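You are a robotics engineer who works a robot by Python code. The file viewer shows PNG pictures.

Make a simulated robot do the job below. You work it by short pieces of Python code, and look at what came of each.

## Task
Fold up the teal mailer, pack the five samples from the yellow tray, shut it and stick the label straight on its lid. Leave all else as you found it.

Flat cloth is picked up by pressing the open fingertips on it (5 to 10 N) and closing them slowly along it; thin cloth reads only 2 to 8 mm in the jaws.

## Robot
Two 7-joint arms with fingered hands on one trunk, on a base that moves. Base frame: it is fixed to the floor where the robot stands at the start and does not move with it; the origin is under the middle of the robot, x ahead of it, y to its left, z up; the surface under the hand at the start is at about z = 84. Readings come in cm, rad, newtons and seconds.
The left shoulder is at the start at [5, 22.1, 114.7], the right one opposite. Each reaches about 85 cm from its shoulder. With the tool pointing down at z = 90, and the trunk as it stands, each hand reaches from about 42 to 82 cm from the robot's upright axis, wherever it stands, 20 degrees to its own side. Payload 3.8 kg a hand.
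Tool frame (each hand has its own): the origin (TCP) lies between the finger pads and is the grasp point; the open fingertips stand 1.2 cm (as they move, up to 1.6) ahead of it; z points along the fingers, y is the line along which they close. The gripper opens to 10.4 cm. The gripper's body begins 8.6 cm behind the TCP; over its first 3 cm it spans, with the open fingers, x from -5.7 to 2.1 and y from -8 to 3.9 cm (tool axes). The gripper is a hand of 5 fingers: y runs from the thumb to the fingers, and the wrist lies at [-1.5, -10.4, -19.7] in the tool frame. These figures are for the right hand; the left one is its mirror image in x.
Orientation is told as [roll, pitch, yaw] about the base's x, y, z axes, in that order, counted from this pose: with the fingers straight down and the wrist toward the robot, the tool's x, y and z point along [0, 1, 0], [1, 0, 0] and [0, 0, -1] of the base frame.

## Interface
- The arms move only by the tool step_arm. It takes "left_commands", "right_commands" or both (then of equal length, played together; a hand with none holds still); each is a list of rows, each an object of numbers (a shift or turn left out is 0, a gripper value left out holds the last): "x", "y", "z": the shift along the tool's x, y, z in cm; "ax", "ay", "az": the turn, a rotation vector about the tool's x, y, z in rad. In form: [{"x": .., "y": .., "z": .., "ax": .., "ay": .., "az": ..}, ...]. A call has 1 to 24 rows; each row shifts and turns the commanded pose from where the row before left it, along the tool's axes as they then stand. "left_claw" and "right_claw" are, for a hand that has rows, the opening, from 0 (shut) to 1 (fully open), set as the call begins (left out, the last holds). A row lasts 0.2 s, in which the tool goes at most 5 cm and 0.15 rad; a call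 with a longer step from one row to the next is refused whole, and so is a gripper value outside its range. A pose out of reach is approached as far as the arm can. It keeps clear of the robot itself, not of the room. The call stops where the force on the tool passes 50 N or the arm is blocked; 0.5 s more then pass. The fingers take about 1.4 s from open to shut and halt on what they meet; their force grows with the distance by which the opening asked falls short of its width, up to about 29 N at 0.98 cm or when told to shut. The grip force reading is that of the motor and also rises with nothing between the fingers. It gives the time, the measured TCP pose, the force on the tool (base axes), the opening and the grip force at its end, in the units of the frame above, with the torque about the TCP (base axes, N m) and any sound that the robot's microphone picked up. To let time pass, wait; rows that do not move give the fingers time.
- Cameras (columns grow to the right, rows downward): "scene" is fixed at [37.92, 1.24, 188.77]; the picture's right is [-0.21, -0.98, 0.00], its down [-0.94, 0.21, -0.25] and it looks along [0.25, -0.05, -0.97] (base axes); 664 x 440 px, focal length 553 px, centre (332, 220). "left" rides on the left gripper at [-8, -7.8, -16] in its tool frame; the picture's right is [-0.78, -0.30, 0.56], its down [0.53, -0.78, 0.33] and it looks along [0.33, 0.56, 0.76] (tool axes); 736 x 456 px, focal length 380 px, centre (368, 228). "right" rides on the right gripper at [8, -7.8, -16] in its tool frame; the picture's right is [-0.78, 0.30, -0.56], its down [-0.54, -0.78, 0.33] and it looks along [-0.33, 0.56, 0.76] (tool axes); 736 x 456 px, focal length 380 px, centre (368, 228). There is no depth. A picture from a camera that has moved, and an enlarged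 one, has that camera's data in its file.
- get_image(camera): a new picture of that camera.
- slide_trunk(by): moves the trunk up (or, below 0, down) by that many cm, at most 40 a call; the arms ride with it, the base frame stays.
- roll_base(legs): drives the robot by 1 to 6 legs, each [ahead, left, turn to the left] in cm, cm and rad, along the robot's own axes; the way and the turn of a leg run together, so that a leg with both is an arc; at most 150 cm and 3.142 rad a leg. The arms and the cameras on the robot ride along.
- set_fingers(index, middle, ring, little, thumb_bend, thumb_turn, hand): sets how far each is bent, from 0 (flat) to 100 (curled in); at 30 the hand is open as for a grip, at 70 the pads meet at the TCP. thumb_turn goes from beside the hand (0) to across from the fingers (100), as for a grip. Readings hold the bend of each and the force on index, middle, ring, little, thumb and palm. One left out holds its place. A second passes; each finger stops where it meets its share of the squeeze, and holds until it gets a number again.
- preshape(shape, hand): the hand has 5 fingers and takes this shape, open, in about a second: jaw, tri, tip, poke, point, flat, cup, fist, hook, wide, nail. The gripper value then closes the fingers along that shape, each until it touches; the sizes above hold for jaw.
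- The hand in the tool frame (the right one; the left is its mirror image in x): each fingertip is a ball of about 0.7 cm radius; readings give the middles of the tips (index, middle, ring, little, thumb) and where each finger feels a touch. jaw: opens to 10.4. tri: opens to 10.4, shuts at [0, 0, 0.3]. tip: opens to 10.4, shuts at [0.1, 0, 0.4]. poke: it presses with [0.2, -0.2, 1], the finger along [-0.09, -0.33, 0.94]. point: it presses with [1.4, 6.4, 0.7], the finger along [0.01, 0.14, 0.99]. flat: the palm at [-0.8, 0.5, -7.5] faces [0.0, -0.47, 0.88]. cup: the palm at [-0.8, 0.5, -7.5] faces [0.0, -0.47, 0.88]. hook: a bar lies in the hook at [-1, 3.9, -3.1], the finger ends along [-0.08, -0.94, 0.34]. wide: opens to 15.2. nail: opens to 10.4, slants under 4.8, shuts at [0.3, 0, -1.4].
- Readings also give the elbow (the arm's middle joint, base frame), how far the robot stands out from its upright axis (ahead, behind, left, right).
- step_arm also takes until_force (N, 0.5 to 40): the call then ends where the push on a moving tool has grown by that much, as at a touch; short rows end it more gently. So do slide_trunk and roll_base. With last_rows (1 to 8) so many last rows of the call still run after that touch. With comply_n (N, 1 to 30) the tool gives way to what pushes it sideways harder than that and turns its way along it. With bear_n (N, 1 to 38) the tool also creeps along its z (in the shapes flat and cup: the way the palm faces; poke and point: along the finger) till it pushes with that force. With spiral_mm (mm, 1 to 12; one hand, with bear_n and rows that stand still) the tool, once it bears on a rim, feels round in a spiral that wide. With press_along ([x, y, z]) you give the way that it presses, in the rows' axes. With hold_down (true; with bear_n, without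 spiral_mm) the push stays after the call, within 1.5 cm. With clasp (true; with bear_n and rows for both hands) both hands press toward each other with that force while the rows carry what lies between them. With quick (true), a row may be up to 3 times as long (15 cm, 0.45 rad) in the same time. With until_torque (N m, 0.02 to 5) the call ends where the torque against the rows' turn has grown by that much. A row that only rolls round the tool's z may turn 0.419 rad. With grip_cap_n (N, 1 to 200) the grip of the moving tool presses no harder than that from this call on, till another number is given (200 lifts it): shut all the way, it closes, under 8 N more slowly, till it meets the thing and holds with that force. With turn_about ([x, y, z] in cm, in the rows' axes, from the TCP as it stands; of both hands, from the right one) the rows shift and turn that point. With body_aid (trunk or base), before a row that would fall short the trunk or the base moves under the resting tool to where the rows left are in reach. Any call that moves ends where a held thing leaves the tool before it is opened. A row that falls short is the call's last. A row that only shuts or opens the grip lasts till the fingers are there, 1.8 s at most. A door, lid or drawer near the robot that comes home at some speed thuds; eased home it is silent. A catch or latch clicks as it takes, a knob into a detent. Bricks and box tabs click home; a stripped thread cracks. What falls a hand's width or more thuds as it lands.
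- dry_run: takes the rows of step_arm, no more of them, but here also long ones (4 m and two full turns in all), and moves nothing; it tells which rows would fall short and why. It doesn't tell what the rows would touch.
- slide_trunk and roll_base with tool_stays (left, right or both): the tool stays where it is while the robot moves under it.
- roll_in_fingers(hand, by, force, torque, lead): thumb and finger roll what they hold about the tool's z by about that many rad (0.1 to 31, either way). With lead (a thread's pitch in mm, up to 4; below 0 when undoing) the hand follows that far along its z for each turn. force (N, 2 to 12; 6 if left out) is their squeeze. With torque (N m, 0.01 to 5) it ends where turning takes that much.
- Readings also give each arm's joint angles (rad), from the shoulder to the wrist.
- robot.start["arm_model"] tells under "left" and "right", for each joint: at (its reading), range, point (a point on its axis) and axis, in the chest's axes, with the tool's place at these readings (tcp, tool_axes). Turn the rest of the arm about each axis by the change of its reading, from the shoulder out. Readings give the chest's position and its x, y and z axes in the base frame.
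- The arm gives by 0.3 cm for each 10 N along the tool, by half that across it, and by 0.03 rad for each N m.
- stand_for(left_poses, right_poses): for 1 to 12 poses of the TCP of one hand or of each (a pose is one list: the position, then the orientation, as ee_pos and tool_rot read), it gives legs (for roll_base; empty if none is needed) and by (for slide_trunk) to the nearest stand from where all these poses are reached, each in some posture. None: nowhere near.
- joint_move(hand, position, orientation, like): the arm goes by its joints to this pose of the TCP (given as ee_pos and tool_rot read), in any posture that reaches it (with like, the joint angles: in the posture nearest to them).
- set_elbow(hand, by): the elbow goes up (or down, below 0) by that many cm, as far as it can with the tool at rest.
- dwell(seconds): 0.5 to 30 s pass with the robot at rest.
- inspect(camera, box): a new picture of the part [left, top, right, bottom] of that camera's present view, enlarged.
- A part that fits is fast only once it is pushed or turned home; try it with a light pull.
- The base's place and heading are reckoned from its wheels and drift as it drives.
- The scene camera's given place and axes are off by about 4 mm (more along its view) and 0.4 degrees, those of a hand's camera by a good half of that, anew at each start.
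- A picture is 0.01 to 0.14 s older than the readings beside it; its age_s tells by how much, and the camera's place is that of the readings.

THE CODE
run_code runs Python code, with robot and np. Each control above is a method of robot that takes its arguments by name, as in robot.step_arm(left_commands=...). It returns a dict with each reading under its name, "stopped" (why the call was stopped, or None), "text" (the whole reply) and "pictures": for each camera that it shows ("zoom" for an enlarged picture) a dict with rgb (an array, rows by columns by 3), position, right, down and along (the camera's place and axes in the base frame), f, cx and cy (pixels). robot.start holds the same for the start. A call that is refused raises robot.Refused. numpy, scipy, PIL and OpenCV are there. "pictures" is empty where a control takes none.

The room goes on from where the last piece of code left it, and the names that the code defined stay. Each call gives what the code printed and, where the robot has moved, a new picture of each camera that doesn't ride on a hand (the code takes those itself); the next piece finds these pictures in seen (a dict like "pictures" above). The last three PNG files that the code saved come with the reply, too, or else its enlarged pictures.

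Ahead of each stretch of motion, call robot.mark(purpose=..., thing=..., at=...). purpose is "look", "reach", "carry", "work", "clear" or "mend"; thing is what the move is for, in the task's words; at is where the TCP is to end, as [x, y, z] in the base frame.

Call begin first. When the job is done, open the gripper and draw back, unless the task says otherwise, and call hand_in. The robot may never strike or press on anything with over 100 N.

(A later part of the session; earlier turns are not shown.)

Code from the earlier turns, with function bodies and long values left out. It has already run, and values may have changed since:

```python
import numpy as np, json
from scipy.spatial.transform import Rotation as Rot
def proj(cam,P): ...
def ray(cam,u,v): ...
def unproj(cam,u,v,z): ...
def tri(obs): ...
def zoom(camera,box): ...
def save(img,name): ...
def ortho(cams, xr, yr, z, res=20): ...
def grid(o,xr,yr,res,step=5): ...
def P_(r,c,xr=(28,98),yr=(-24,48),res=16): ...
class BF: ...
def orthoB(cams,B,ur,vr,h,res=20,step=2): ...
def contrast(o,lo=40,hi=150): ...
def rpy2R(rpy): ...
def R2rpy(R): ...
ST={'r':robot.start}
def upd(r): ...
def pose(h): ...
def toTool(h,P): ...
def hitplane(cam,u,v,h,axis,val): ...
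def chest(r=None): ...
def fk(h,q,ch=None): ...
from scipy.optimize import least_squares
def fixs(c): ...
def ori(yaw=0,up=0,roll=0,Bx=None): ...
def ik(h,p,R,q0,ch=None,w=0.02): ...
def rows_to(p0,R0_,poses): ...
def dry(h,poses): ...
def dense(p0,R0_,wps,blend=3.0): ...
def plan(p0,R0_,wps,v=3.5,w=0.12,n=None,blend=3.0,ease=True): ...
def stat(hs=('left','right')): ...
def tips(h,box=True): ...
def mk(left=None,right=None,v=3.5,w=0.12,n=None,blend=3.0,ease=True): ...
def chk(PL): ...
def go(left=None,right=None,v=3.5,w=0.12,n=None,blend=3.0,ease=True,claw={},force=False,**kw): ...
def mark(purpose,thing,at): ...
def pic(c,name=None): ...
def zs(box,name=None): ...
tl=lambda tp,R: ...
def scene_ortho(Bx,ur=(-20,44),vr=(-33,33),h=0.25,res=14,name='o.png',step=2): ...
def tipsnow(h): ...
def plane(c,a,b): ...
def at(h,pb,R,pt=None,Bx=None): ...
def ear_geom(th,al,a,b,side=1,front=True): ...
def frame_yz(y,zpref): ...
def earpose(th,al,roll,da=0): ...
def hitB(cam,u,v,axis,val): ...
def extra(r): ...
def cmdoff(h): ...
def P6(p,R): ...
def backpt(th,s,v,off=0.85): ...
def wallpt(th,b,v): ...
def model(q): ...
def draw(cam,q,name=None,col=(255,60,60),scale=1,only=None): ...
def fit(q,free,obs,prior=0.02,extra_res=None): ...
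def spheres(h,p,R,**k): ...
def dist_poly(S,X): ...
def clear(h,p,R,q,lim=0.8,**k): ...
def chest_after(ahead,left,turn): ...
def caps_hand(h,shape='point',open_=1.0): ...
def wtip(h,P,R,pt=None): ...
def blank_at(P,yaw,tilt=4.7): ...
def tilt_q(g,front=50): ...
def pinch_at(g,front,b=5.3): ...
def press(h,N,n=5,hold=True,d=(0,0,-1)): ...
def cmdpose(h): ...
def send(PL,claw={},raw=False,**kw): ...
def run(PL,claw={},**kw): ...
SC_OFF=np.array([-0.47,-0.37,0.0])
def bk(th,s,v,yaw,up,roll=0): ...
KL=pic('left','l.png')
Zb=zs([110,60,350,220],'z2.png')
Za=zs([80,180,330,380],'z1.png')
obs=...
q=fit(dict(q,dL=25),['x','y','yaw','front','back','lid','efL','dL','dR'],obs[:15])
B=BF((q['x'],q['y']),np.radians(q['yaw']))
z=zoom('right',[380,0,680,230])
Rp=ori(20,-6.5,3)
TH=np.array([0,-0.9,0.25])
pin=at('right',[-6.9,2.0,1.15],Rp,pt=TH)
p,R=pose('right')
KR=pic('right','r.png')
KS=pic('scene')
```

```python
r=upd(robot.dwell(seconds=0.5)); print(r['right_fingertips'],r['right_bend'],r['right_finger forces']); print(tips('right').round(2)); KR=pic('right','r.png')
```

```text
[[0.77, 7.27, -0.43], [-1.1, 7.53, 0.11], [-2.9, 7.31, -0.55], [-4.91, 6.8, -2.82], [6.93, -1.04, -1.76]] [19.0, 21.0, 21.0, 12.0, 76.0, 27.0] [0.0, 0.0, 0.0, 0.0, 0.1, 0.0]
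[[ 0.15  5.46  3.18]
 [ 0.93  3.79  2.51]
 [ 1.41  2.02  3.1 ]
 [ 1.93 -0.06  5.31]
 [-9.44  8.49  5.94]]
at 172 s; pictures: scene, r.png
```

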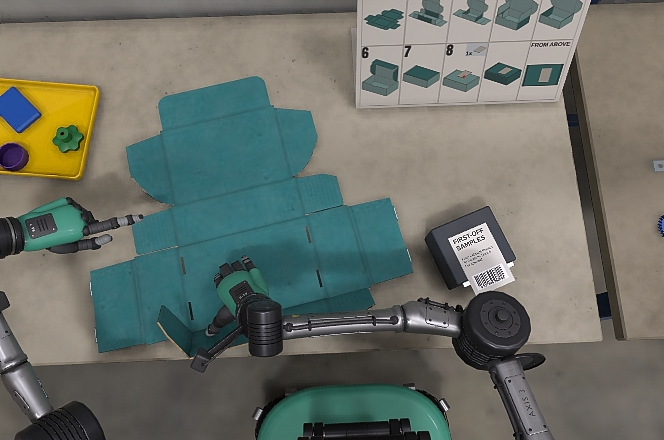

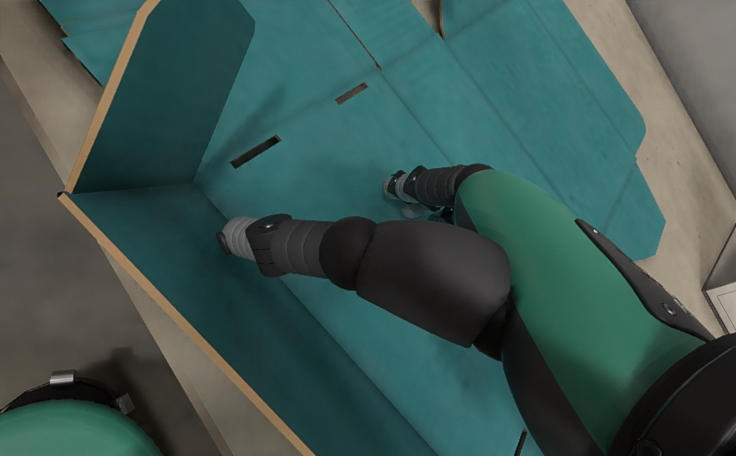

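```python
r=upd(robot.set_fingers(hand='right',thumb_turn=100,thumb_bend=70)); extra(r); print(r['right_fingertips'],r['right_bend']); KR=pic('right','r.png'); print(toTool('right',tipsnow('right')).round(2))
```

```text
> left_mean force: [0.07, 0.08, 0.16]
  > right_mean force: [-0.14, 0.18, 0.12]
[[0.77, 7.27, -0.43], [-1.1, 7.53, 0.11], [-2.9, 7.31, -0.55], [-4.88, 6.96, -2.83], [6.83, -0.93, -1.63]] [19.0, 21.0, 21.0, 11.0, 75.0, 31.0]
[[ 0.66  7.41 -0.49]
 [-1.24  7.6  -0.01]
 [-3.11  7.43 -0.59]
 [-5.11  7.04 -2.87]
 [ 6.77 -0.7  -1.79]]
at 174 s; pictures: scene, r.png
```

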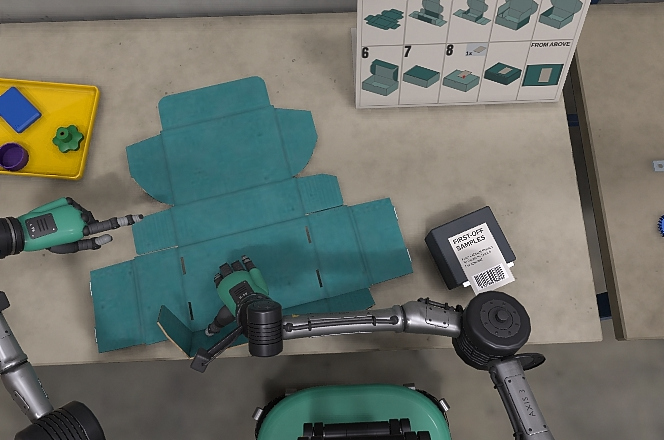

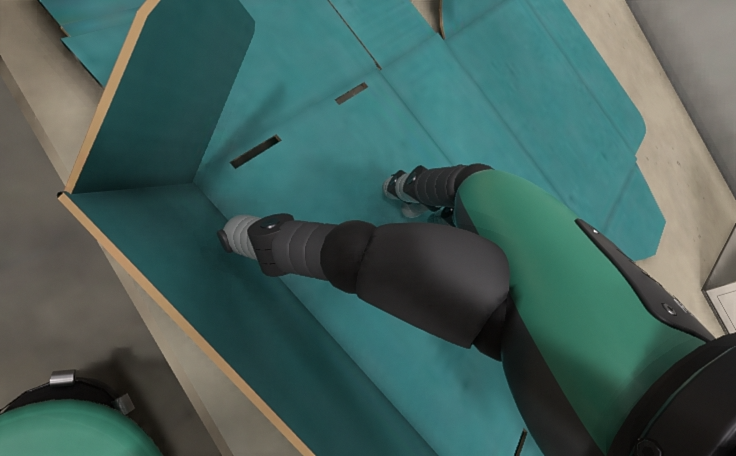

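```python
p,R=pose('right'); r=send({'right':[(p,R)]*2},claw={'right':0.15}); print(r['right_fingertips'],r['right_bend'],r['right_shape'])
print(toTool('right',tipsnow('right')).round(2))
```

```text
> left_mean force: [0.05, -0.15, -0.1]
  > right_mean force: [-0.11, -0.19, -0.07]
right n 2 err [0. 0. 0.] 0.0
[[0.56, 1.41, 0.39], [-1.15, 1.44, 0.43], [-2.79, 1.6, 0.01], [-4.31, 1.7, -1.21], [0.08, -1.4, 0.18]] [65.0, 64.0, 64.0, 64.0, 63.0, 100.0] jaw
[[ 0.39  1.56  0.29]
 [-1.26  1.67  0.29]
 [-2.89  1.72 -0.1 ]
 [-4.43  1.79 -1.31]
 [-0.1  -1.27  0.15]]
at 176 s; pictures: scene
```

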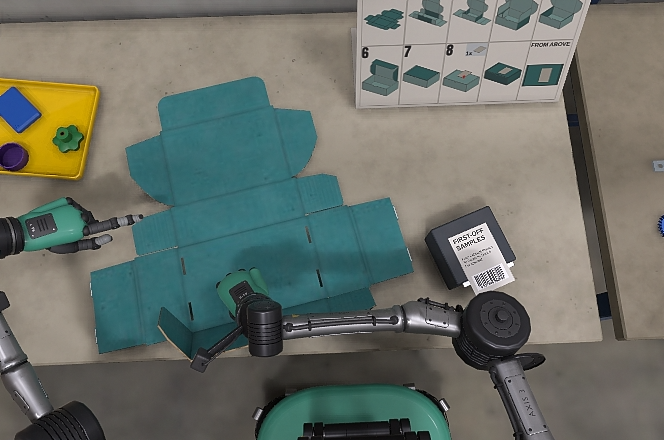

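```python
upd(robot.set_fingers(hand='right',index=23,middle=22,ring=24,little=14))
Tt=toTool('right',tipsnow('right')); print(Tt.round(2))
def pin_pose(h,Tt,yaw,uv_thumb,pre=0.35):
    def f(x):
        R=ori(yaw,x[0],x[1]); z=(Tt@R.T)[:,2]; return [z[0]-z[2],z[1]-z[4]+pre]
    x=least_squares(f,[0,0]).x; R=ori(yaw,*x); print('up,roll',x.round(1)); return at(h,[uv_thumb[0],uv_thumb[1],1.05+pre],R,pt=Tt[4])
pin=pin_pose('right',Tt,20,(-7.0,1.8),0.45); print(B.b(Tt@pin[1].T+pin[0]).round(2))
mark('work','teal mailer',pin[0])
go(right=[pin],v=0.9); press('right',26,n=7); stat(['right']); print(tips('right').round(2),ST['r']['right_moment'])
```

```text
[[ 0.54  6.36  0.05]
 [-1.26  7.1   0.26]
 [-2.99  6.87 -0.3 ]
 [-4.81  6.55 -2.58]
 [-0.13 -1.47  0.27]]
up,roll [-2.4  5.4]
[[ 0.15  5.09  1.46]
 [ 1.43  3.67  1.05]
 [ 1.84  1.92  1.46]
 [ 2.31 -0.05  3.56]
 [-7.    1.8   1.5 ]]
right n 4 err [0.29 0.04 0.01] 0.004
  > left_mean force: [-0.08, 0.16, -0.12]
  > right_mean force: [-2.33, -3.05, 18.61]
  > right_touch: [-, [-1.5, 7.86, 0.76], -, -, [0.13, -1.84, 1.12]]
right n 7 err [-0.03 -0.03 -0.33] 0.022
R tcp [51.7  14.39 85.4 ] box [-5.38  2.4   1.4 ] rpy [ 5.2  1.1 21.6] F [-3.2, -4.8, 26.0] w 6.97 ff [0.0, 8.5, 0.0, 0.0, 17.2, 0.0] q [1.34, 0.0, -1.54, 1.63, 0.68, -1.26, 1.17]
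[[ 0.88  5.34  1.53]
 [ 1.85  3.73  1.01]
 [ 2.    1.91  1.17]
 [ 2.77 -0.01  3.41]
 [-6.96  1.92  1.28]] [-0.03, -0.34, -0.24]
at 180 s; pictures: scene
```

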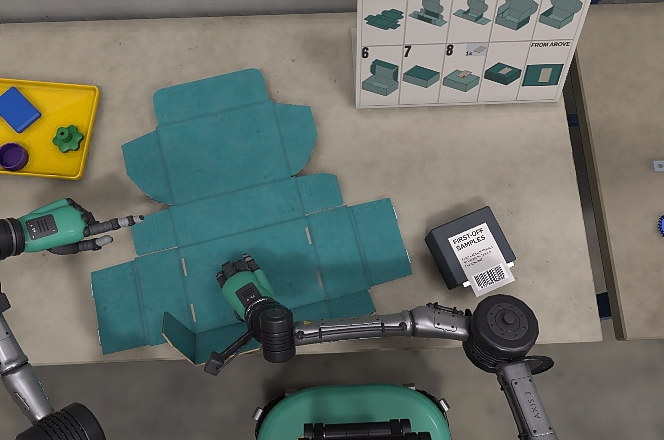

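```python
p,R=pose('right'); th=np.array([0.1,-1.8,1.1]); R2=R@Rot.from_rotvec([np.radians(2.8),0,0]).as_matrix(); p2=p+R@th-R2@th
print((p2+R2@[-1.3,7.8,0.8]-(p+R@[-1.3,7.8,0.8])).round(2))
send({'right':plan(p,R,[(p2,R2)],n=3)+[(p2,R2)]*3},bear_n=28,hold_down=True,press_along=[float(x) for x in R.T@np.array([0,0,-1.])]); stat(['right'])
KS=pic('scene'); print('base front',unproj(KS,360,385,25).round(1))
Zb=zs([110,60,350,220],'z2.png'); Za=zs([80,180,330,380],'z1.png')
```

```text
[-0.02  0.04 -0.47]
  > left_mean force: [-0.02, -0.07, 0.19]
  > right_mean force: [-5.69, -5.78, 28.71]
  > right_touch: [-, [-1.57, 7.83, 0.73], -, -, [0.25, -1.87, 1.22]]
right n 6 err [0.01 0.18 0.15] 0.033
R tcp [51.75 14.6  85.46] box [-5.32  2.61  1.46] rpy [ 5.   2.1 21.9] F [-5.8, -5.5, 28.3] w 6.98 ff [0.1, 20.8, 0.2, 0.1, 8.3, 0.0] q [1.34, -0.01, -1.53, 1.61, 0.7, -1.27, 1.15]
base front [30.4 -5.7 25. ]
at 182 s; pictures: scene, z2.png, z1.png
```

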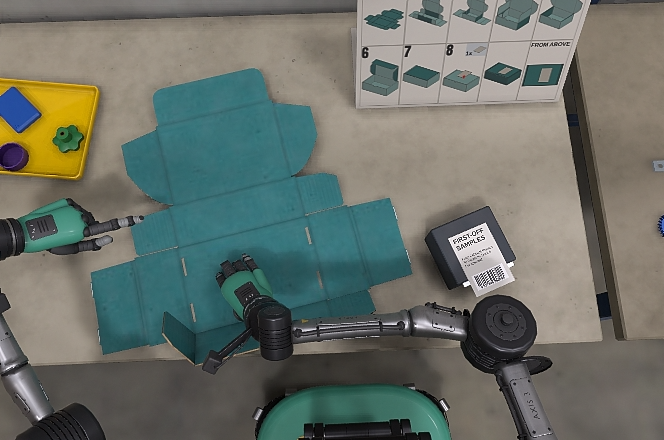

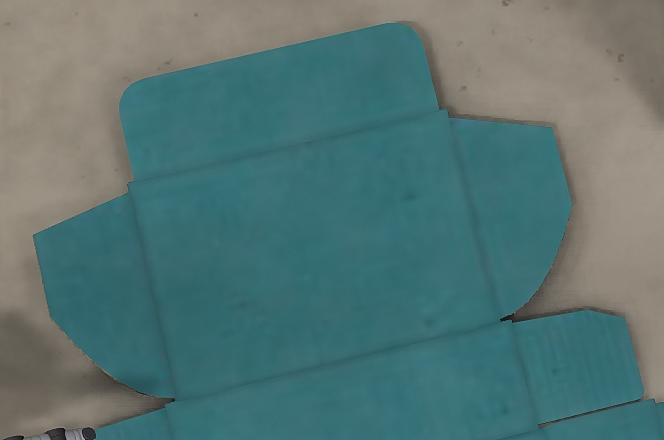

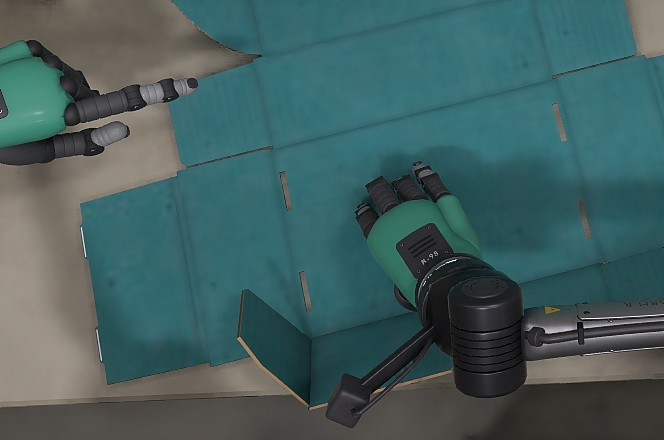

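```python
ch=chest_after(4.5,3,0)
E1=[('tip',[22.5,23,1.3],-58,-10,0),('tip',[23.8,15,1.0],-62,-10,0),('tip',[24.0,9.3,0.95],-66,-10,0)]
A1=[(15,15.3,9.0,-68,-4,0),(25,15,8.8,-71,6,0),(40,14.5,8.8,-76,12,0),(55,14,8.8,-82,14,0),(70,13.3,8.8,-88,14,0),(85,12.5,8.8,-94,12,0),(100,11.5,8.8,-98,8,0)]
A2=[(115,10.5,8.8,-99,2,0),(130,9.5,8.8,-97,-6,0),(145,8.2,8.8,-94,-14,0),(161,7.2,8.8,-92,-22,0)]
qq=ST['r']['left_joint angles']
for e in E1:
    k=at('left',e[1],ori(*e[2:])); qq,er=ik('left',*k,qq,ch); print(e[1],round(er,1),qq[[3,5]].round(2),clear('left',*k,q))
for a in A1+A2:
    k=bk(*a); qq,er=ik('left',*k,qq,ch); th=a[0]; print(th,round(er,1),qq[[3,5]].round(2),clear('left',*k,dict(q,back=th,lid=min(0,131-th))))
```

```text
[22.5, 23, 1.3] 0.0 [ 0.91 -1.51] {'index-table': 0.5}
[23.8, 15, 1.0] 0.0 [ 0.98 -1.51] {'index-dL': -0.0, 'thumb-table': 0.6, 'index-table': 0.2}
[24.0, 9.3, 0.95] 0.0 [ 1.   -1.51] {'index-lid': -0.9, 'thumb-dL': 0.2, 'index-dL': 0.1, 'fist-dL': -1.1, 'thumb-table': 0.5, 'index-table': 0.2}
15 0.0 [ 1.03 -1.51] {'index-lid': -0.8, 'thumb-dL': 0.2, 'index-dL': 0.2, 'palm-dL': -0.1, 'fist-dL': -1.0}
25 0.0 [ 1.03 -1.51] {'index-lid': -0.8, 'thumb-dL': 0.8, 'index-dL': -0.3, 'palm-dL': -1.5, 'fist-dL': -1.1}
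40 0.0 [ 1.05 -1.58] {'index-lid': -0.8, 'index-dL': -1.0, 'palm-dL': -1.4, 'fist-dL': 0.5}
55 0.0 [ 1.09 -1.68] {'index-lid': -0.8, 'index-dL': -0.8, 'palm-dL': -0.1}
70 0.0 [ 1.16 -1.76] {'index-lid': -0.3, 'index-dL': -0.3}
85 0.0 [ 1.25 -1.83] {'index-lid': -0.0, 'index-dL': 0.2}
100 0.0 [ 1.37 -1.85] {'index-lid': -0.0, 'index-dL': 0.7}
115 0.0 [ 1.53 -1.83] {'index-lid': -0.0}
130 0.0 [ 1.7  -1.79] {'index-back': 0.7, 'index-lid': -0.0}
145 0.0 [ 1.82 -1.76] {'index-back': -0.0, 'index-lid': -0.1}
161 0.0 [ 1.89 -1.77] {'index-back': -0.0, 'index-lid': 0.4}
at 182 s; pictures: none, as the robot has not moved
```

```python
mark('reach','teal mailer',at('left',[24,10,0.95],ori(-66,-10))[0])
r=upd(robot.roll_base(legs=[[4.5,3,0]],tool_stays='right')); extra(r); print(r['robot x, y, heading']); stat()
p,R=pose('left')
Lw=[at('left',[22.0,24.0,7.0],ori(-66,-4)),at('left',[22.8,22.0,1.3],ori(-58,-10))]
PL=mk(left=Lw,v=2.6,blend=2); print([clear('left',*k,q,lim=0.5) for k in PL['left']]); run(PL)
KL=pic('left'); draw(KL,q,'l.png'); KS=pic('scene'); draw(KS,q,'o.png',scale=2); stat()
```

```text
> right_touch: [-, [-1.66, 7.87, 0.56], -, -, [0.24, -1.75, 1.19]]
[13.29, 2.15, -0.165]
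L tcp [72.11 38.95 92.7 ] box [15.91 26.21  8.7 ] rpy [  0.4 -11.7 -77.2] F [-0.6, -0.9, -0.2] w 5.11 ff [0.1, 0.0, 0.0, 0.0, 0.0, 0.0] q [0.88, 0.91, -0.09, 0.97, 1.6, -1.76, -1.4]
R tcp [51.54 14.48 85.35] box [-5.53  2.5   1.35] rpy [ 4.9  2.2 22.1] F [-4.8, -4.7, 27.8] w 6.96 ff [0.1, 16.7, 0.0, 0.0, 11.2, 0.0] q [1.31, 0.09, -1.55, 1.84, 0.65, -1.36, 1.25]
[{}, {}, {}, {}, {}, {}, {}]
  > right_touch: [-, [-1.57, 7.81, 0.75], -, -, [0.1, -1.95, 1.15]]
left n 7 err [ 0.06  0.1  -0.3 ] 0.005
L tcp [74.65 43.96 84.16] box [18.63 31.12  0.16] rpy [  0.    9.8 -56.1] F [-0.2, -0.1, -0.5] w 5.11 ff [0.0, 0.0, 0.0, 0.1, 0.1, 0.0] q [0.9, 0.9, -0.27, 0.91, 1.26, -1.5, -1.15]
R tcp [51.7  14.53 85.47] box [-5.37  2.54  1.47] rpy [ 4.9  1.7 21.7] F [-4.9, -6.8, 27.3] w 6.99 ff [0.1, 20.8, 0.1, 0.1, 6.9, 0.0] q [1.31, 0.09, -1.56, 1.85, 0.63, -1.36, 1.26]
at 187 s; pictures: scene, l.png, o.png
```

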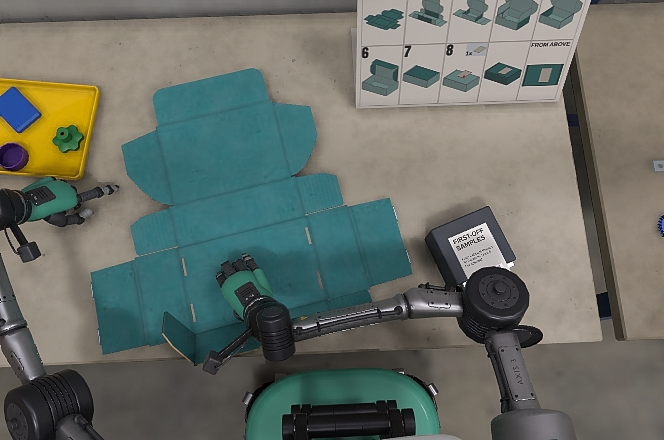

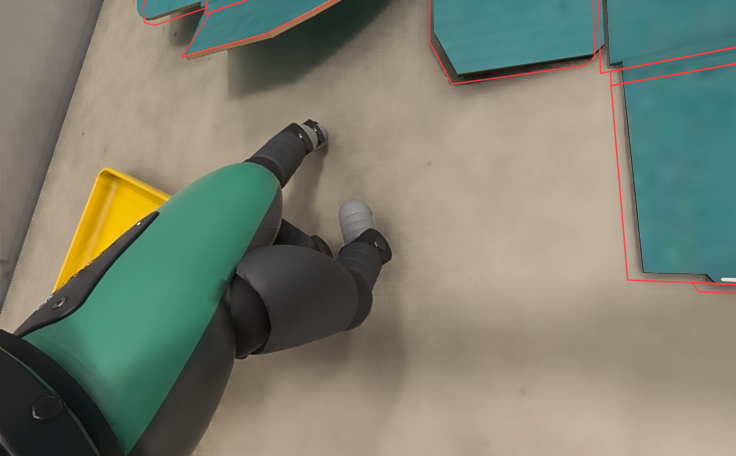

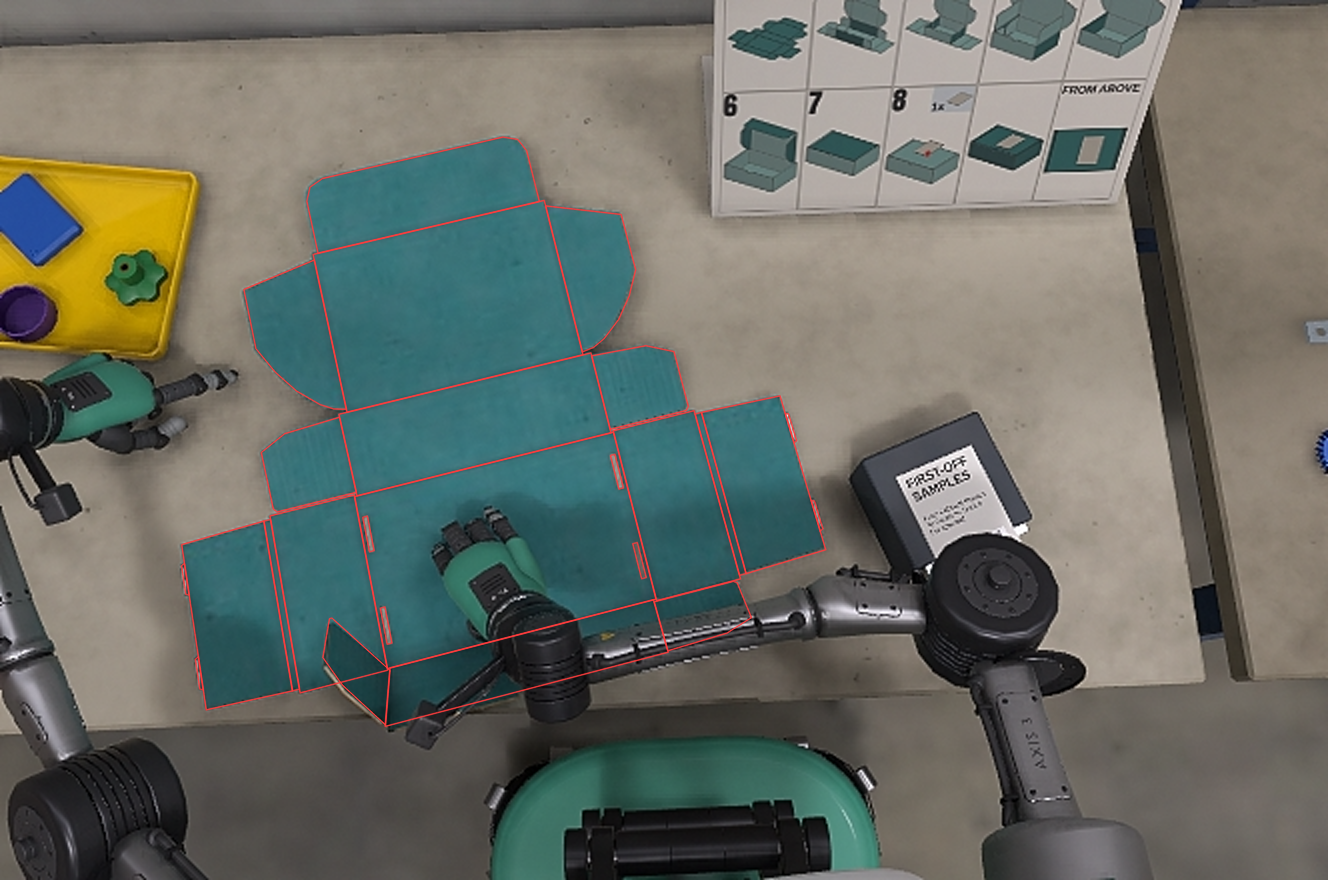

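```python
obs=[(KL,'dL',6,182,57),(KL,'dL',5,272,37),(KL,'ebL',3,456,78),(KL,'inL',2,643,272),(KL,'sL',2,608,66)]
q1=fit(q,['x','y'],obs); d=np.array([q1['x']-q['x'],q1['y']-q['y'],0]); print(d); SC_OFF=SC_OFF+d; q=q1; B=BF((q['x'],q['y']),np.radians(q['yaw']))
E1=[at('left',[23.8,15,1.05],ori(-62,-10)),at('left',[24.0,10.2,1.05],ori(-66,-10))]
A1=[bk(*a) for a in [(15,15.3,9.8,-68,-4,0),(25,15,9.4,-71,6,0),(40,14.5,9.0,-76,12,0)]]
mark('work','teal mailer',A1[-1][0])
go(left=E1+A1,v=1.2,w=0.06,blend=1.0)
stat(); KS=pic('scene'); KL=pic('left','l.png'); KR=pic('right','r.png')
```

```text
{'x': 56.85, 'y': 12.06} res cm [0.26 0.34 0.13 0.24 0.16]
[-0.30964422 -0.12875739  0.        ]
  > left_touch: [[-2.08, 6.76, -5.56], -, -, -, -]
  > right_touch: [-, [-1.5, 7.79, 0.82], -, -, [0.09, -1.98, 1.21]]
left n 18 err [0.15 0.01 0.21] 0.007
L tcp [75.41 30.63 88.59] box [19.22 17.89  4.59] rpy [ -0.2 -12.  -73.5] F [2.5, 0.8, -0.6] w 5.05 ff [2.2, 0.0, 0.1, 0.0, 0.1, 0.1] q [0.84, 0.76, -0.13, 1.06, 1.51, -1.58, -1.27]
R tcp [51.72 14.54 85.47] box [-5.04  2.67  1.47] rpy [ 4.9  1.6 21.6] F [-6.1, -6.9, 28.3] w 7.0 ff [0.0, 21.6, 0.1, 0.1, 6.9, 0.0] q [1.31, 0.09, -1.56, 1.85, 0.63, -1.36, 1.26]
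at 191 s; pictures: scene, l.png, r.png
```

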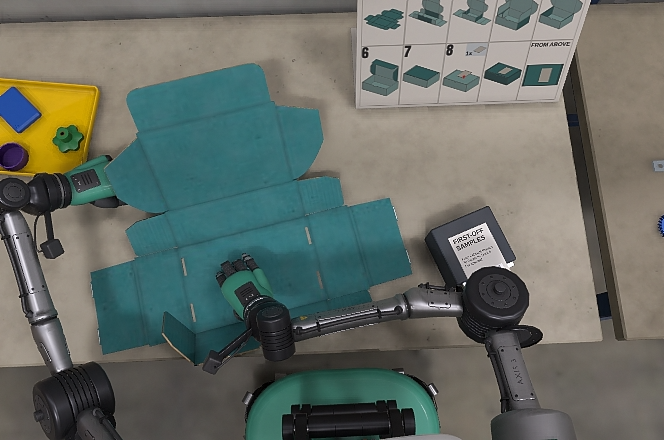

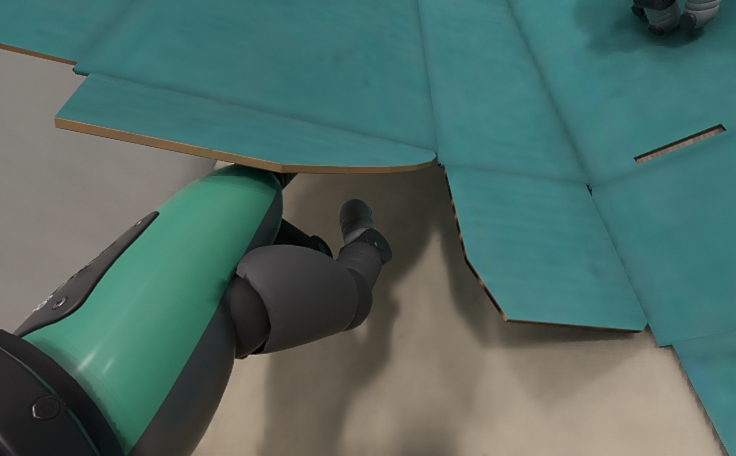

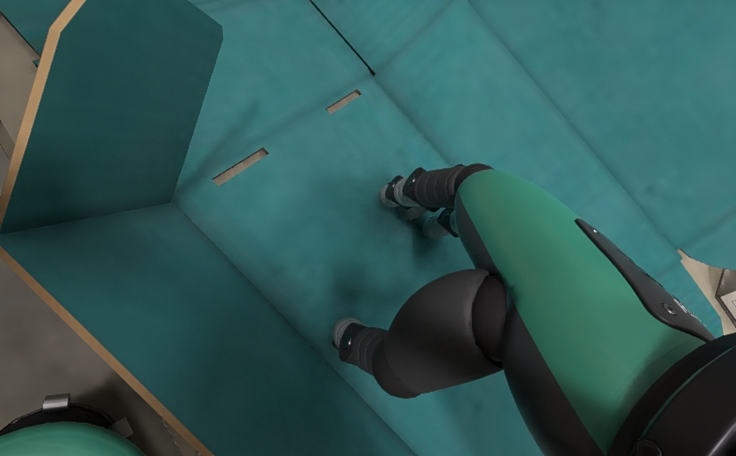

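```python
A=[bk(*a) for a in [(55,14,8.8,-82,14,0),(70,13.3,8.6,-88,14,0),(85,12.5,8.5,-94,12,0),(100,11.5,8.5,-98,8,0),(115,10.5,8.5,-99,2,0)]]
mark('work','teal mailer',A[-1][0])
go(left=A,v=1.3,w=0.06,blend=2.0)
stat(); KS=pic('scene'); KL=pic('left','l.png'); KR=pic('right','r.png'); draw(KL,dict(q,back=113,lid=3),'l2.png')
```

```text
> left_touch: [[-1.48, 9.53, -2.04], -, -, -, -]
  > right_touch: [-, [-1.5, 7.74, 0.85], -, -, [0.12, -1.94, 1.21]]
left n 11 err [-0.04 -0.01 -0.06] 0.007
L tcp [63.56 30.   91.13] box [ 7.35 17.69  7.13] rpy [ -0.3  -2.  -96.8] F [0.3, 0.8, 0.9] w 4.97 ff [1.3, 0.0, 0.0, 0.0, 0.1, 0.0] q [0.58, 1.0, -0.13, 1.55, 1.72, -1.76, -1.29]
R tcp [51.71 14.54 85.46] box [-5.05  2.67  1.46] rpy [ 4.9  1.6 21.6] F [-6.2, -6.1, 27.9] w 6.98 ff [0.1, 21.1, 0.0, 0.0, 7.2, 0.0] q [1.31, 0.09, -1.56, 1.84, 0.63, -1.36, 1.26]
at 194 s; pictures: scene, l.png, r.png, l2.png
```

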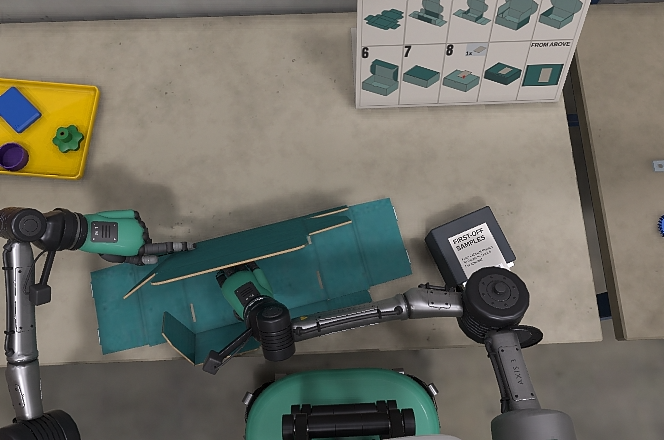

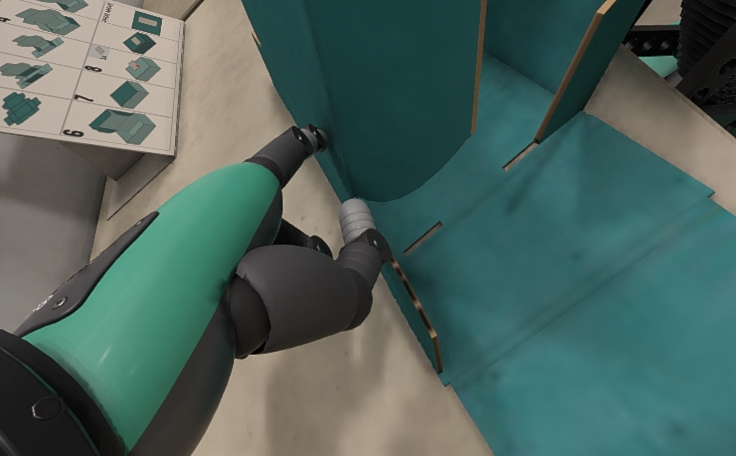

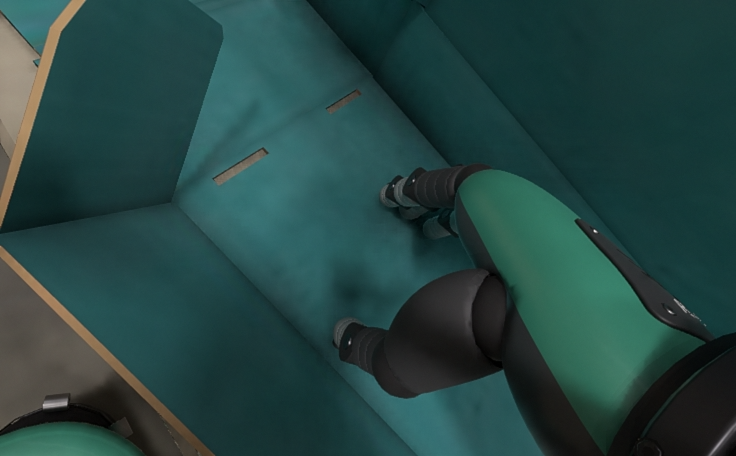

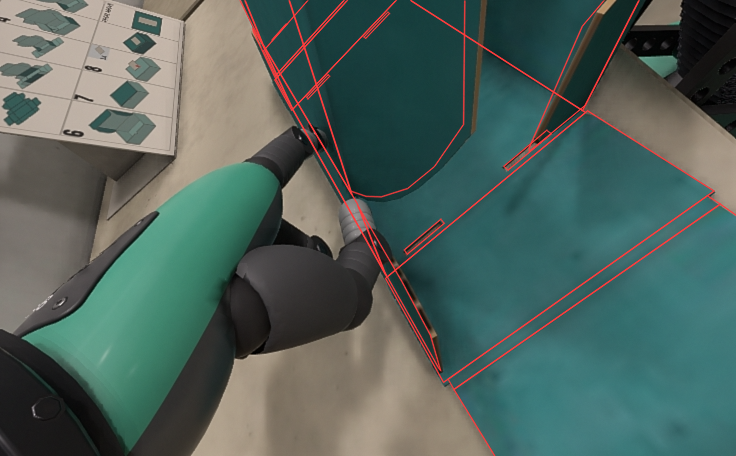

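```python
A=[bk(*a) for a in [(130,9.5,8.5,-97,-6,0),(145,8.2,8.5,-94,-14,0),(160,7.2,8.5,-92,-22,0)]]
mark('work','teal mailer',A[-1][0])
go(left=A,v=0.5,w=0.04,blend=1.0,until_force=15)
stat(); print(tips('left').round(2)[0]); KS=pic('scene'); KL=pic('left','l.png'); KR=pic('right','r.png'); Za=zs([120,200,400,400],'z1.png')
```

```text
> left_touch: [[-1.32, 9.58, -1.65], -, -, -, -]
  > right_touch: [-, [-1.58, 7.78, 0.65], -, -, [0.08, -1.83, 1.23]]
  > stopped in row 10 (left hand): the force on the tool changed by as much as was asked; the commanded pose now lies on the row's line, as far along as the tool got
STOPPED stopped in row 10 (left hand): the force on the tool changed by as much as was asked; the commanded pose now lies on the row's line, as far along as the tool got
left n 13 err [ 1.18 -0.37  1.87] 0.22
L tcp [60.83 30.11 90.56] box [ 4.63 17.9   6.56] rpy [ -0.1   9.5 -91. ] F [2.7, -0.5, 3.2] w 4.67 ff [4.3, 0.0, 0.0, 0.0, 0.1, 0.1] q [0.42, 1.11, -0.09, 1.79, 1.62, -1.66, -1.09]
R tcp [51.68 14.52 85.46] box [-5.08  2.65  1.46] rpy [ 5.   1.7 21.7] F [-5.7, -5.4, 26.4] w 6.98 ff [0.0, 20.5, 0.0, 0.1, 7.2, 0.0] q [1.31, 0.09, -1.56, 1.84, 0.63, -1.36, 1.26]
[3.29 8.64 6.99]
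at 196 s; pictures: scene, l.png, r.png, z1.png
```

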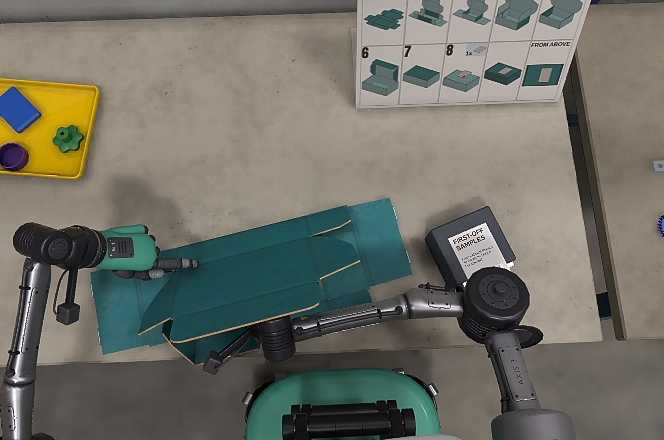

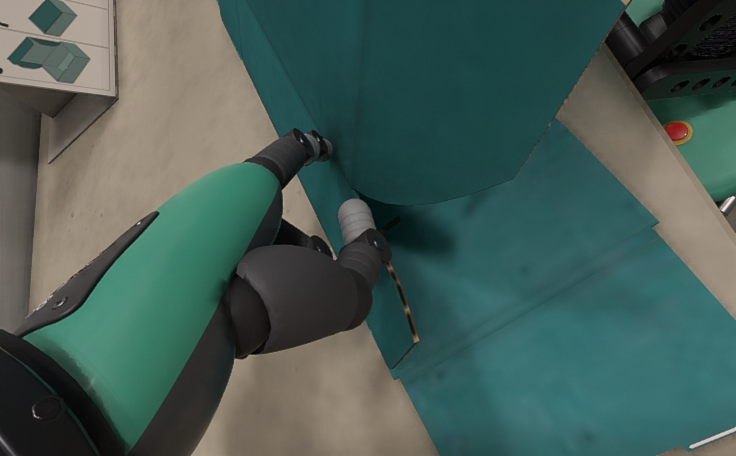

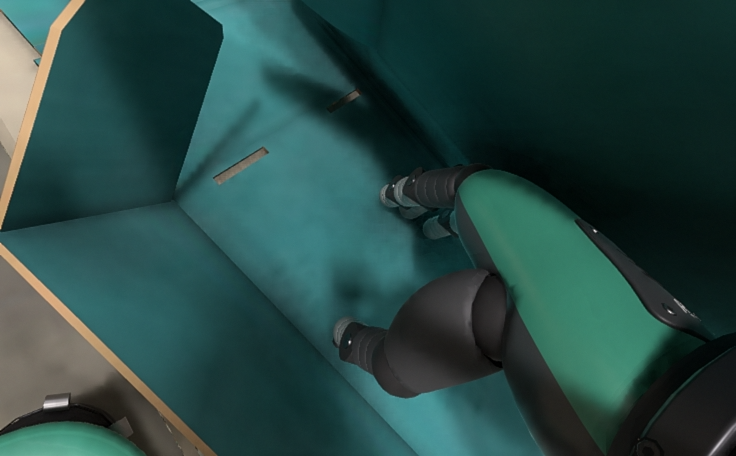

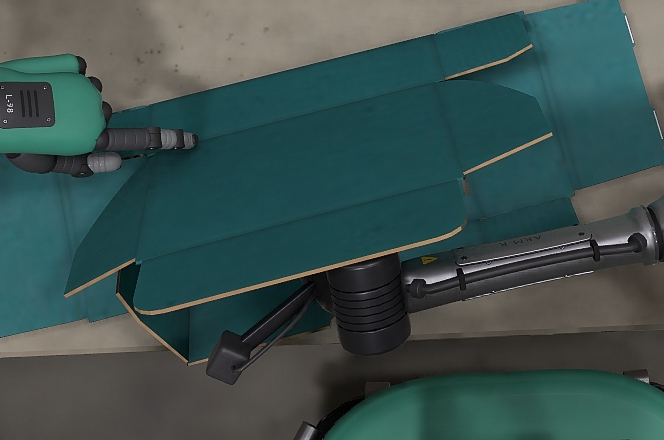

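```python
p,R=pose('right'); Pb=B.b(p)
Rw=[(B.w(Pb+[-1.3,-0.3,2.0]),ori(19,1,4)),(B.w(Pb+[-1.9,-6,2.4]),ori(17,3,3)),(B.w([-7.3,-24.5,3.9]),ori(10,4,0))]
PL=mk(right=Rw,v=2.0,blend=1.0)
m=dict(q,back=133,lid=-8)
for k in PL['right'][::3]: print(clear('right',*k,m,lim=0.6,shape='jaw',open_=0.15))
mark('clear','teal mailer',Rw[-1][0]); run(PL)
stat(); print(tips('left').round(2)[0]); KS=pic('scene'); KL=pic('left','l.png'); KR=pic('right','r.png'); draw(KS,dict(q,back=133,lid=3),'o.png',scale=2)
```

```text
{}
{}
{}
{}
{}
{}
  > left_touch: [[-0.52, 9.38, -1.84], -, -, -, -]
  > stopped in row 4 (right hand): the held thing left the tool; the commanded pose is now the measured one
STOPPED stopped in row 4 (right hand): the held thing left the tool; the commanded pose is now the measured one
right n 16 err [ 0.15 26.04 -1.71] 0.185
L tcp [61.08 30.55 90.33] box [ 4.89 18.33  6.33] rpy [ -0.4   9.7 -91.2] F [1.2, -0.8, 1.1] w 4.98 ff [1.3, 0.1, 0.1, 0.1, 0.0, 0.0] q [0.42, 1.11, -0.09, 1.79, 1.62, -1.66, -1.09]
R tcp [50.59 13.35 86.19] box [-6.21  1.52  2.19] rpy [ 3.8  0.4 20.8] F [-0.7, 0.5, 0.2] w 6.95 ff [0.0, 0.1, 0.0, 0.0, 0.0, 0.1] q [1.31, 0.12, -1.56, 1.95, 0.59, -1.43, 1.3]
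[4.34 8.86 6.87]
at 198 s; pictures: scene, l.png, r.png, o.png
```

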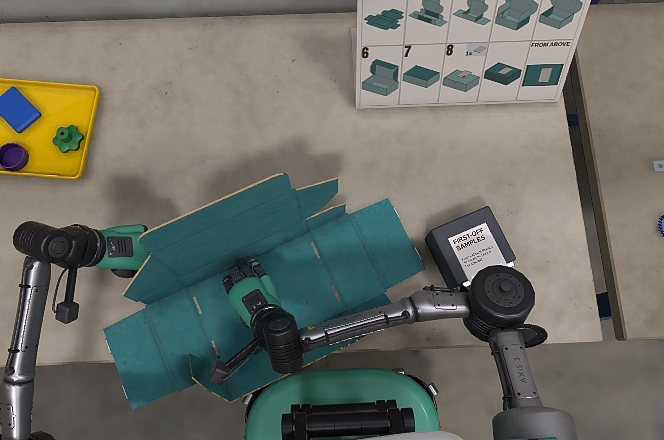

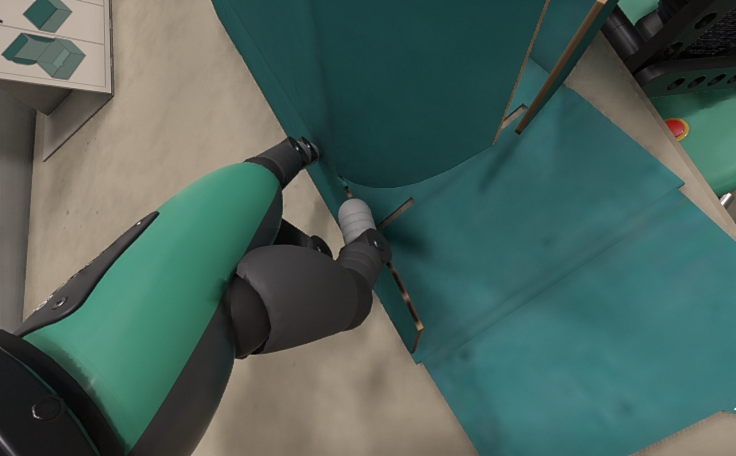

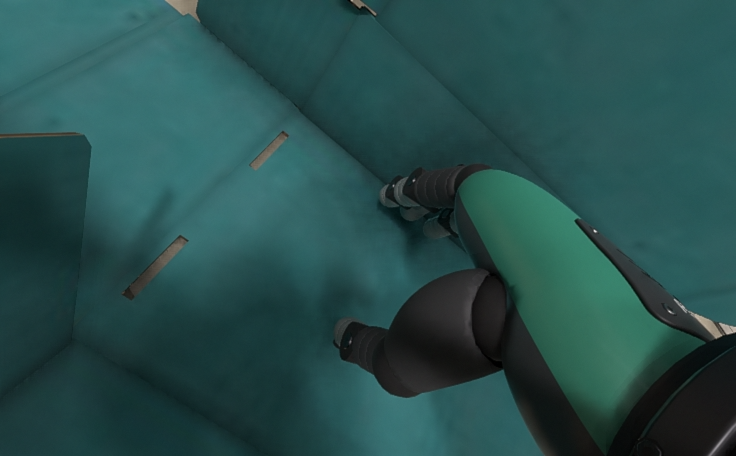

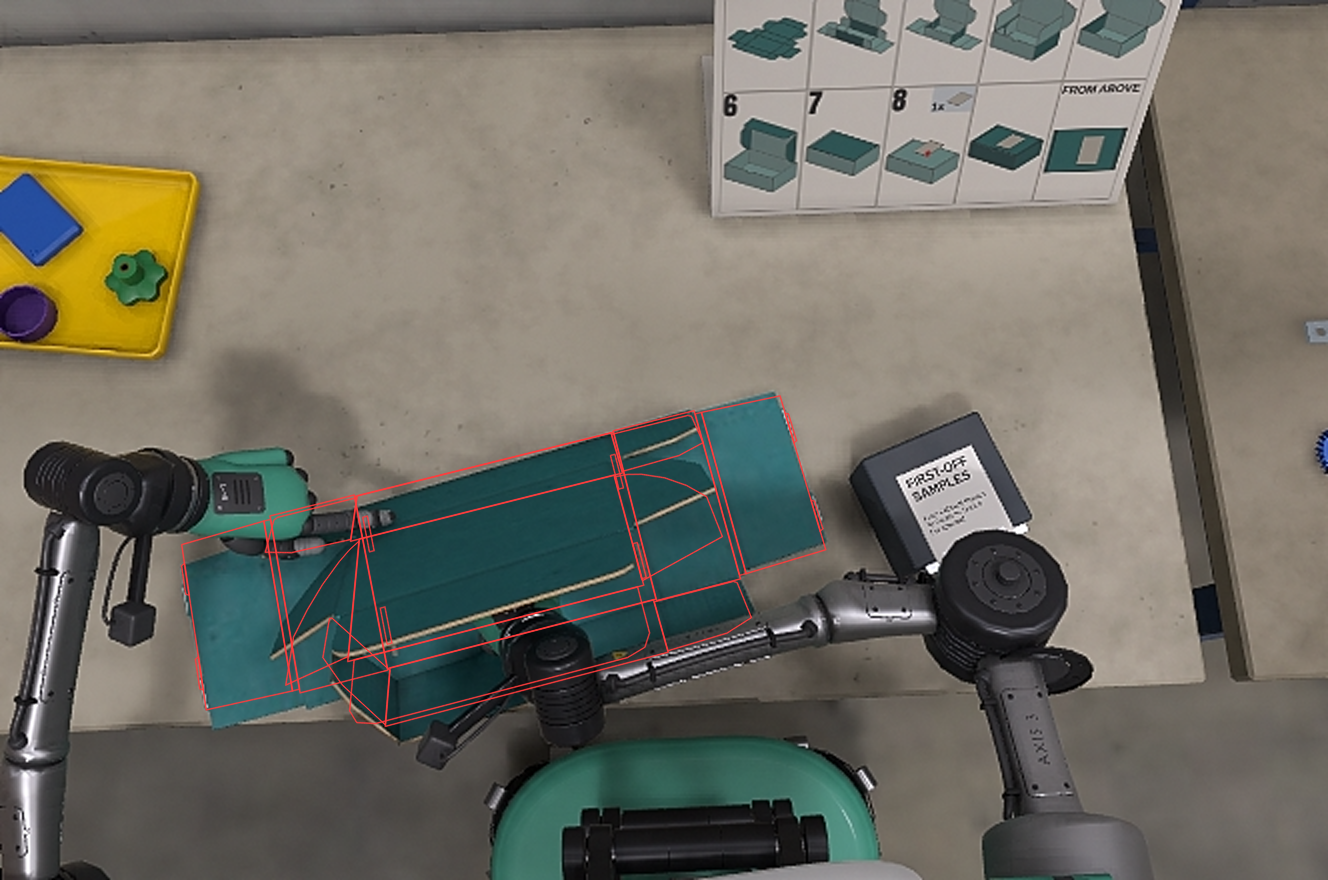

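```python
stat()
c=pic('scene','s.png'); l=pic('left','l.png'); r=pic('right','r.png')
import inspect as _i
print(q)
```

```text
L tcp [61.08 30.55 90.33] box [ 4.89 18.33  6.33] rpy [ -0.4   9.7 -91.2] F [1.2, -0.8, 1.1] w 4.98 ff [1.3, 0.1, 0.1, 0.1, 0.0, 0.0] q [0.42, 1.11, -0.09, 1.79, 1.62, -1.66, -1.09]
R tcp [50.59 13.35 86.19] box [-6.21  1.52  2.19] rpy [ 3.8  0.4 20.8] F [-0.7, 0.5, 0.2] w 6.95 ff [0.0, 0.1, 0.0, 0.0, 0.0, 0.1] q [1.31, 0.12, -1.56, 1.95, 0.59, -1.43, 1.3]
{'x': 56.8502713118736, 'y': 12.056373431867216, 'z': 84.2, 'yaw': 2.0693278703089963, 'pitch': 0.0, 'roll': 0.0, 'front': 47.897286598829226, 'back': 7.588402062313669, 'lid': -2.1869388807421237, 'tuck': 0.0, 'efL': 66.52176662738012, 'efR': 0.0, 'ebL': 0.0, 'ebR': 0.0, 'dL': 27.541747265831088, 'dR': -2.1896998879041853, 'sL': 0.0, 's1L': 0.0, 's2L': 0.0, 'sR': 0.0, 's1R': 0.0, 's2R': 0.0}
at 198 s; pictures: s.png, l.png, r.png
```

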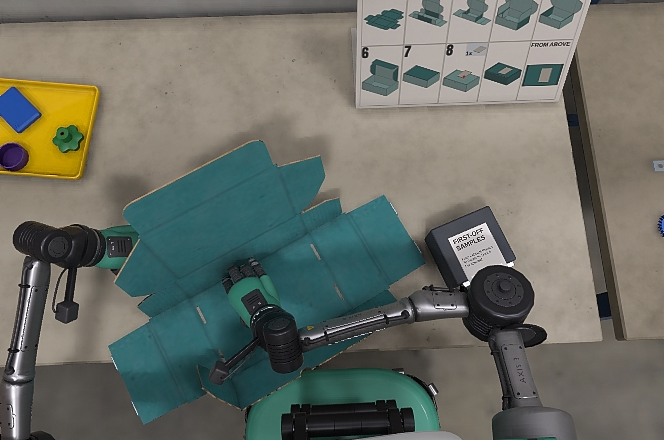

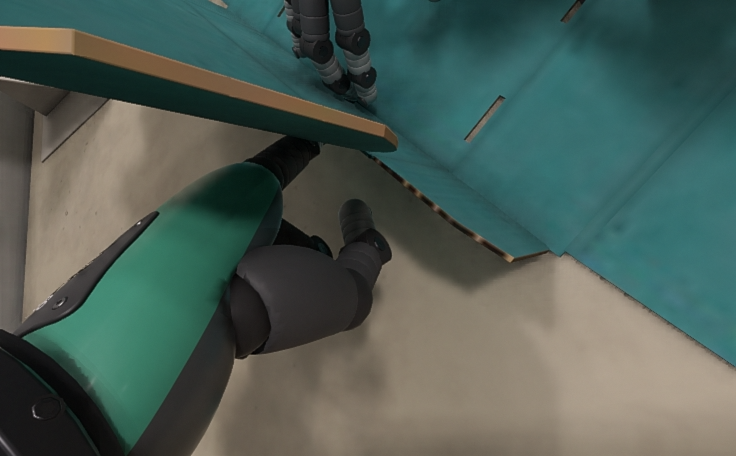

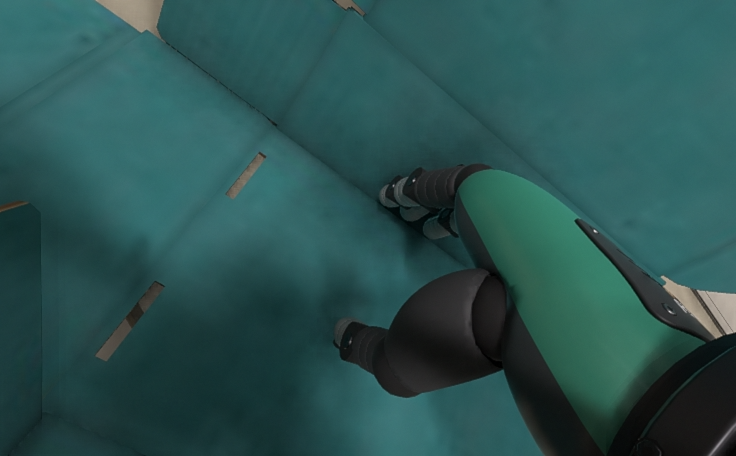

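```python
z1=zs([90,120,450,440],'z1.png')
M=model(q)
for k,v in M.items(): print(k,np.round(v,1).tolist())
```

```text
base [[48.0, 24.6, 84.2], [64.8, 25.2, 84.2], [65.7, -0.5, 84.2], [48.9, -1.1, 84.2]]
front [[48.0, 24.3, 84.2], [42.6, 24.1, 90.2], [43.5, -1.0, 90.2], [48.9, -0.8, 84.2]]
efL [[47.8, 24.3, 84.5], [52.9, 27.6, 89.2], [52.9, 27.7, 89.6], [49.1, 27.6, 93.8], [46.5, 26.5, 93.2], [42.7, 24.2, 90.1]]
efR [[48.7, -0.8, 84.5], [49.0, -8.5, 84.5], [48.7, -8.9, 84.7], [44.9, -9.0, 88.9], [44.0, -6.5, 89.8], [43.6, -1.0, 90.1]]
back [[64.8, 25.0, 84.2], [72.9, 25.2, 85.3], [73.8, 0.1, 85.3], [65.7, -0.2, 84.2]]
ebL [[65.1, 25.0, 84.2], [64.9, 32.7, 84.2], [65.2, 33.0, 84.3], [70.8, 33.2, 85.0], [72.1, 30.7, 85.2], [72.6, 25.2, 85.2]]
ebR [[66.0, -0.2, 84.2], [66.3, -7.9, 84.2], [66.7, -8.2, 84.3], [72.3, -8.0, 85.0], [73.4, -5.4, 85.2], [73.5, 0.1, 85.2]]
lid [[72.9, 24.4, 85.3], [89.4, 25.0, 86.8], [90.2, 1.5, 86.8], [73.8, 0.9, 85.3]]
dL [[73.2, 24.5, 85.3], [73.3, 25.5, 85.9], [73.9, 26.6, 86.5], [75.3, 28.3, 87.5], [77.3, 29.8, 88.5], [79.7, 31.1, 89.3], [85.6, 31.3, 89.8], [88.8, 25.0, 86.8]]
dR [[74.1, 0.9, 85.3], [74.3, -0.3, 85.3], [75.0, -1.5, 85.3], [76.7, -3.3, 85.4], [78.8, -4.9, 85.5], [81.3, -6.1, 85.7], [87.3, -5.9, 86.3], [89.6, 1.4, 86.8]]
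tuck [[89.4, 24.5, 86.8], [94.9, 24.7, 87.4], [96.4, 24.2, 87.5], [97.0, 22.8, 87.6], [97.7, 4.2, 87.6], [97.1, 2.8, 87.5], [95.8, 2.2, 87.4], [90.2, 2.0, 86.8]]
sL [[47.8, 24.6, 84.2], [47.5, 32.8, 84.2], [64.6, 33.4, 84.2], [64.9, 25.2, 84.2]]
spL [[47.9, 32.8, 84.2], [47.9, 33.4, 84.2], [64.3, 34.0, 84.2], [64.3, 33.4, 84.2]]
inL [[47.9, 33.4, 84.2], [47.9, 41.4, 84.2], [63.7, 42.0, 84.2], [64.3, 34.0, 84.2]]
tabfL [[52.8, 41.6, 84.2], [52.7, 41.9, 84.2], [49.9, 41.8, 84.2], [49.7, 41.5, 84.2]]
slotfL [[53.7, 23.9, 84.2], [53.7, 24.4, 84.2], [50.2, 24.3, 84.2], [50.2, 23.8, 84.2]]
tabbL [[58.7, 41.8, 84.2], [58.9, 42.1, 84.2], [61.7, 42.2, 84.2], [61.8, 41.9, 84.2]]
slotbL [[59.2, 24.1, 84.2], [59.1, 24.6, 84.2], [62.6, 24.7, 84.2], [62.6, 24.3, 84.2]]
sR [[48.8, -1.1, 84.2], [49.1, -9.3, 84.2], [66.2, -8.7, 84.2], [65.9, -0.5, 84.2]]
spR [[49.4, -9.3, 84.2], [49.4, -9.9, 84.2], [65.8, -9.3, 84.2], [65.8, -8.7, 84.2]]
inR [[49.4, -9.9, 84.2], [50.0, -17.9, 84.2], [65.8, -17.3, 84.2], [65.8, -9.3, 84.2]]
tabfR [[55.0, -17.7, 84.2], [54.8, -18.0, 84.2], [52.0, -18.1, 84.2], [51.9, -17.8, 84.2]]
slotfR [[54.5, -0.0, 84.2], [54.6, -0.5, 84.2], [51.1, -0.6, 84.2], [51.1, -0.2, 84.2]]
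tabbR [[60.9, -17.5, 84.2], [61.0, -17.8, 84.2], [63.8, -17.7, 84.2], [64.0, -17.4, 84.2]]
slotbR [[60.0, 0.2, 84.2], [60.0, -0.3, 84.2], [63.5, -0.2, 84.2], [63.5, 0.3, 84.2]]
at 198 s; pictures: z1.png
```

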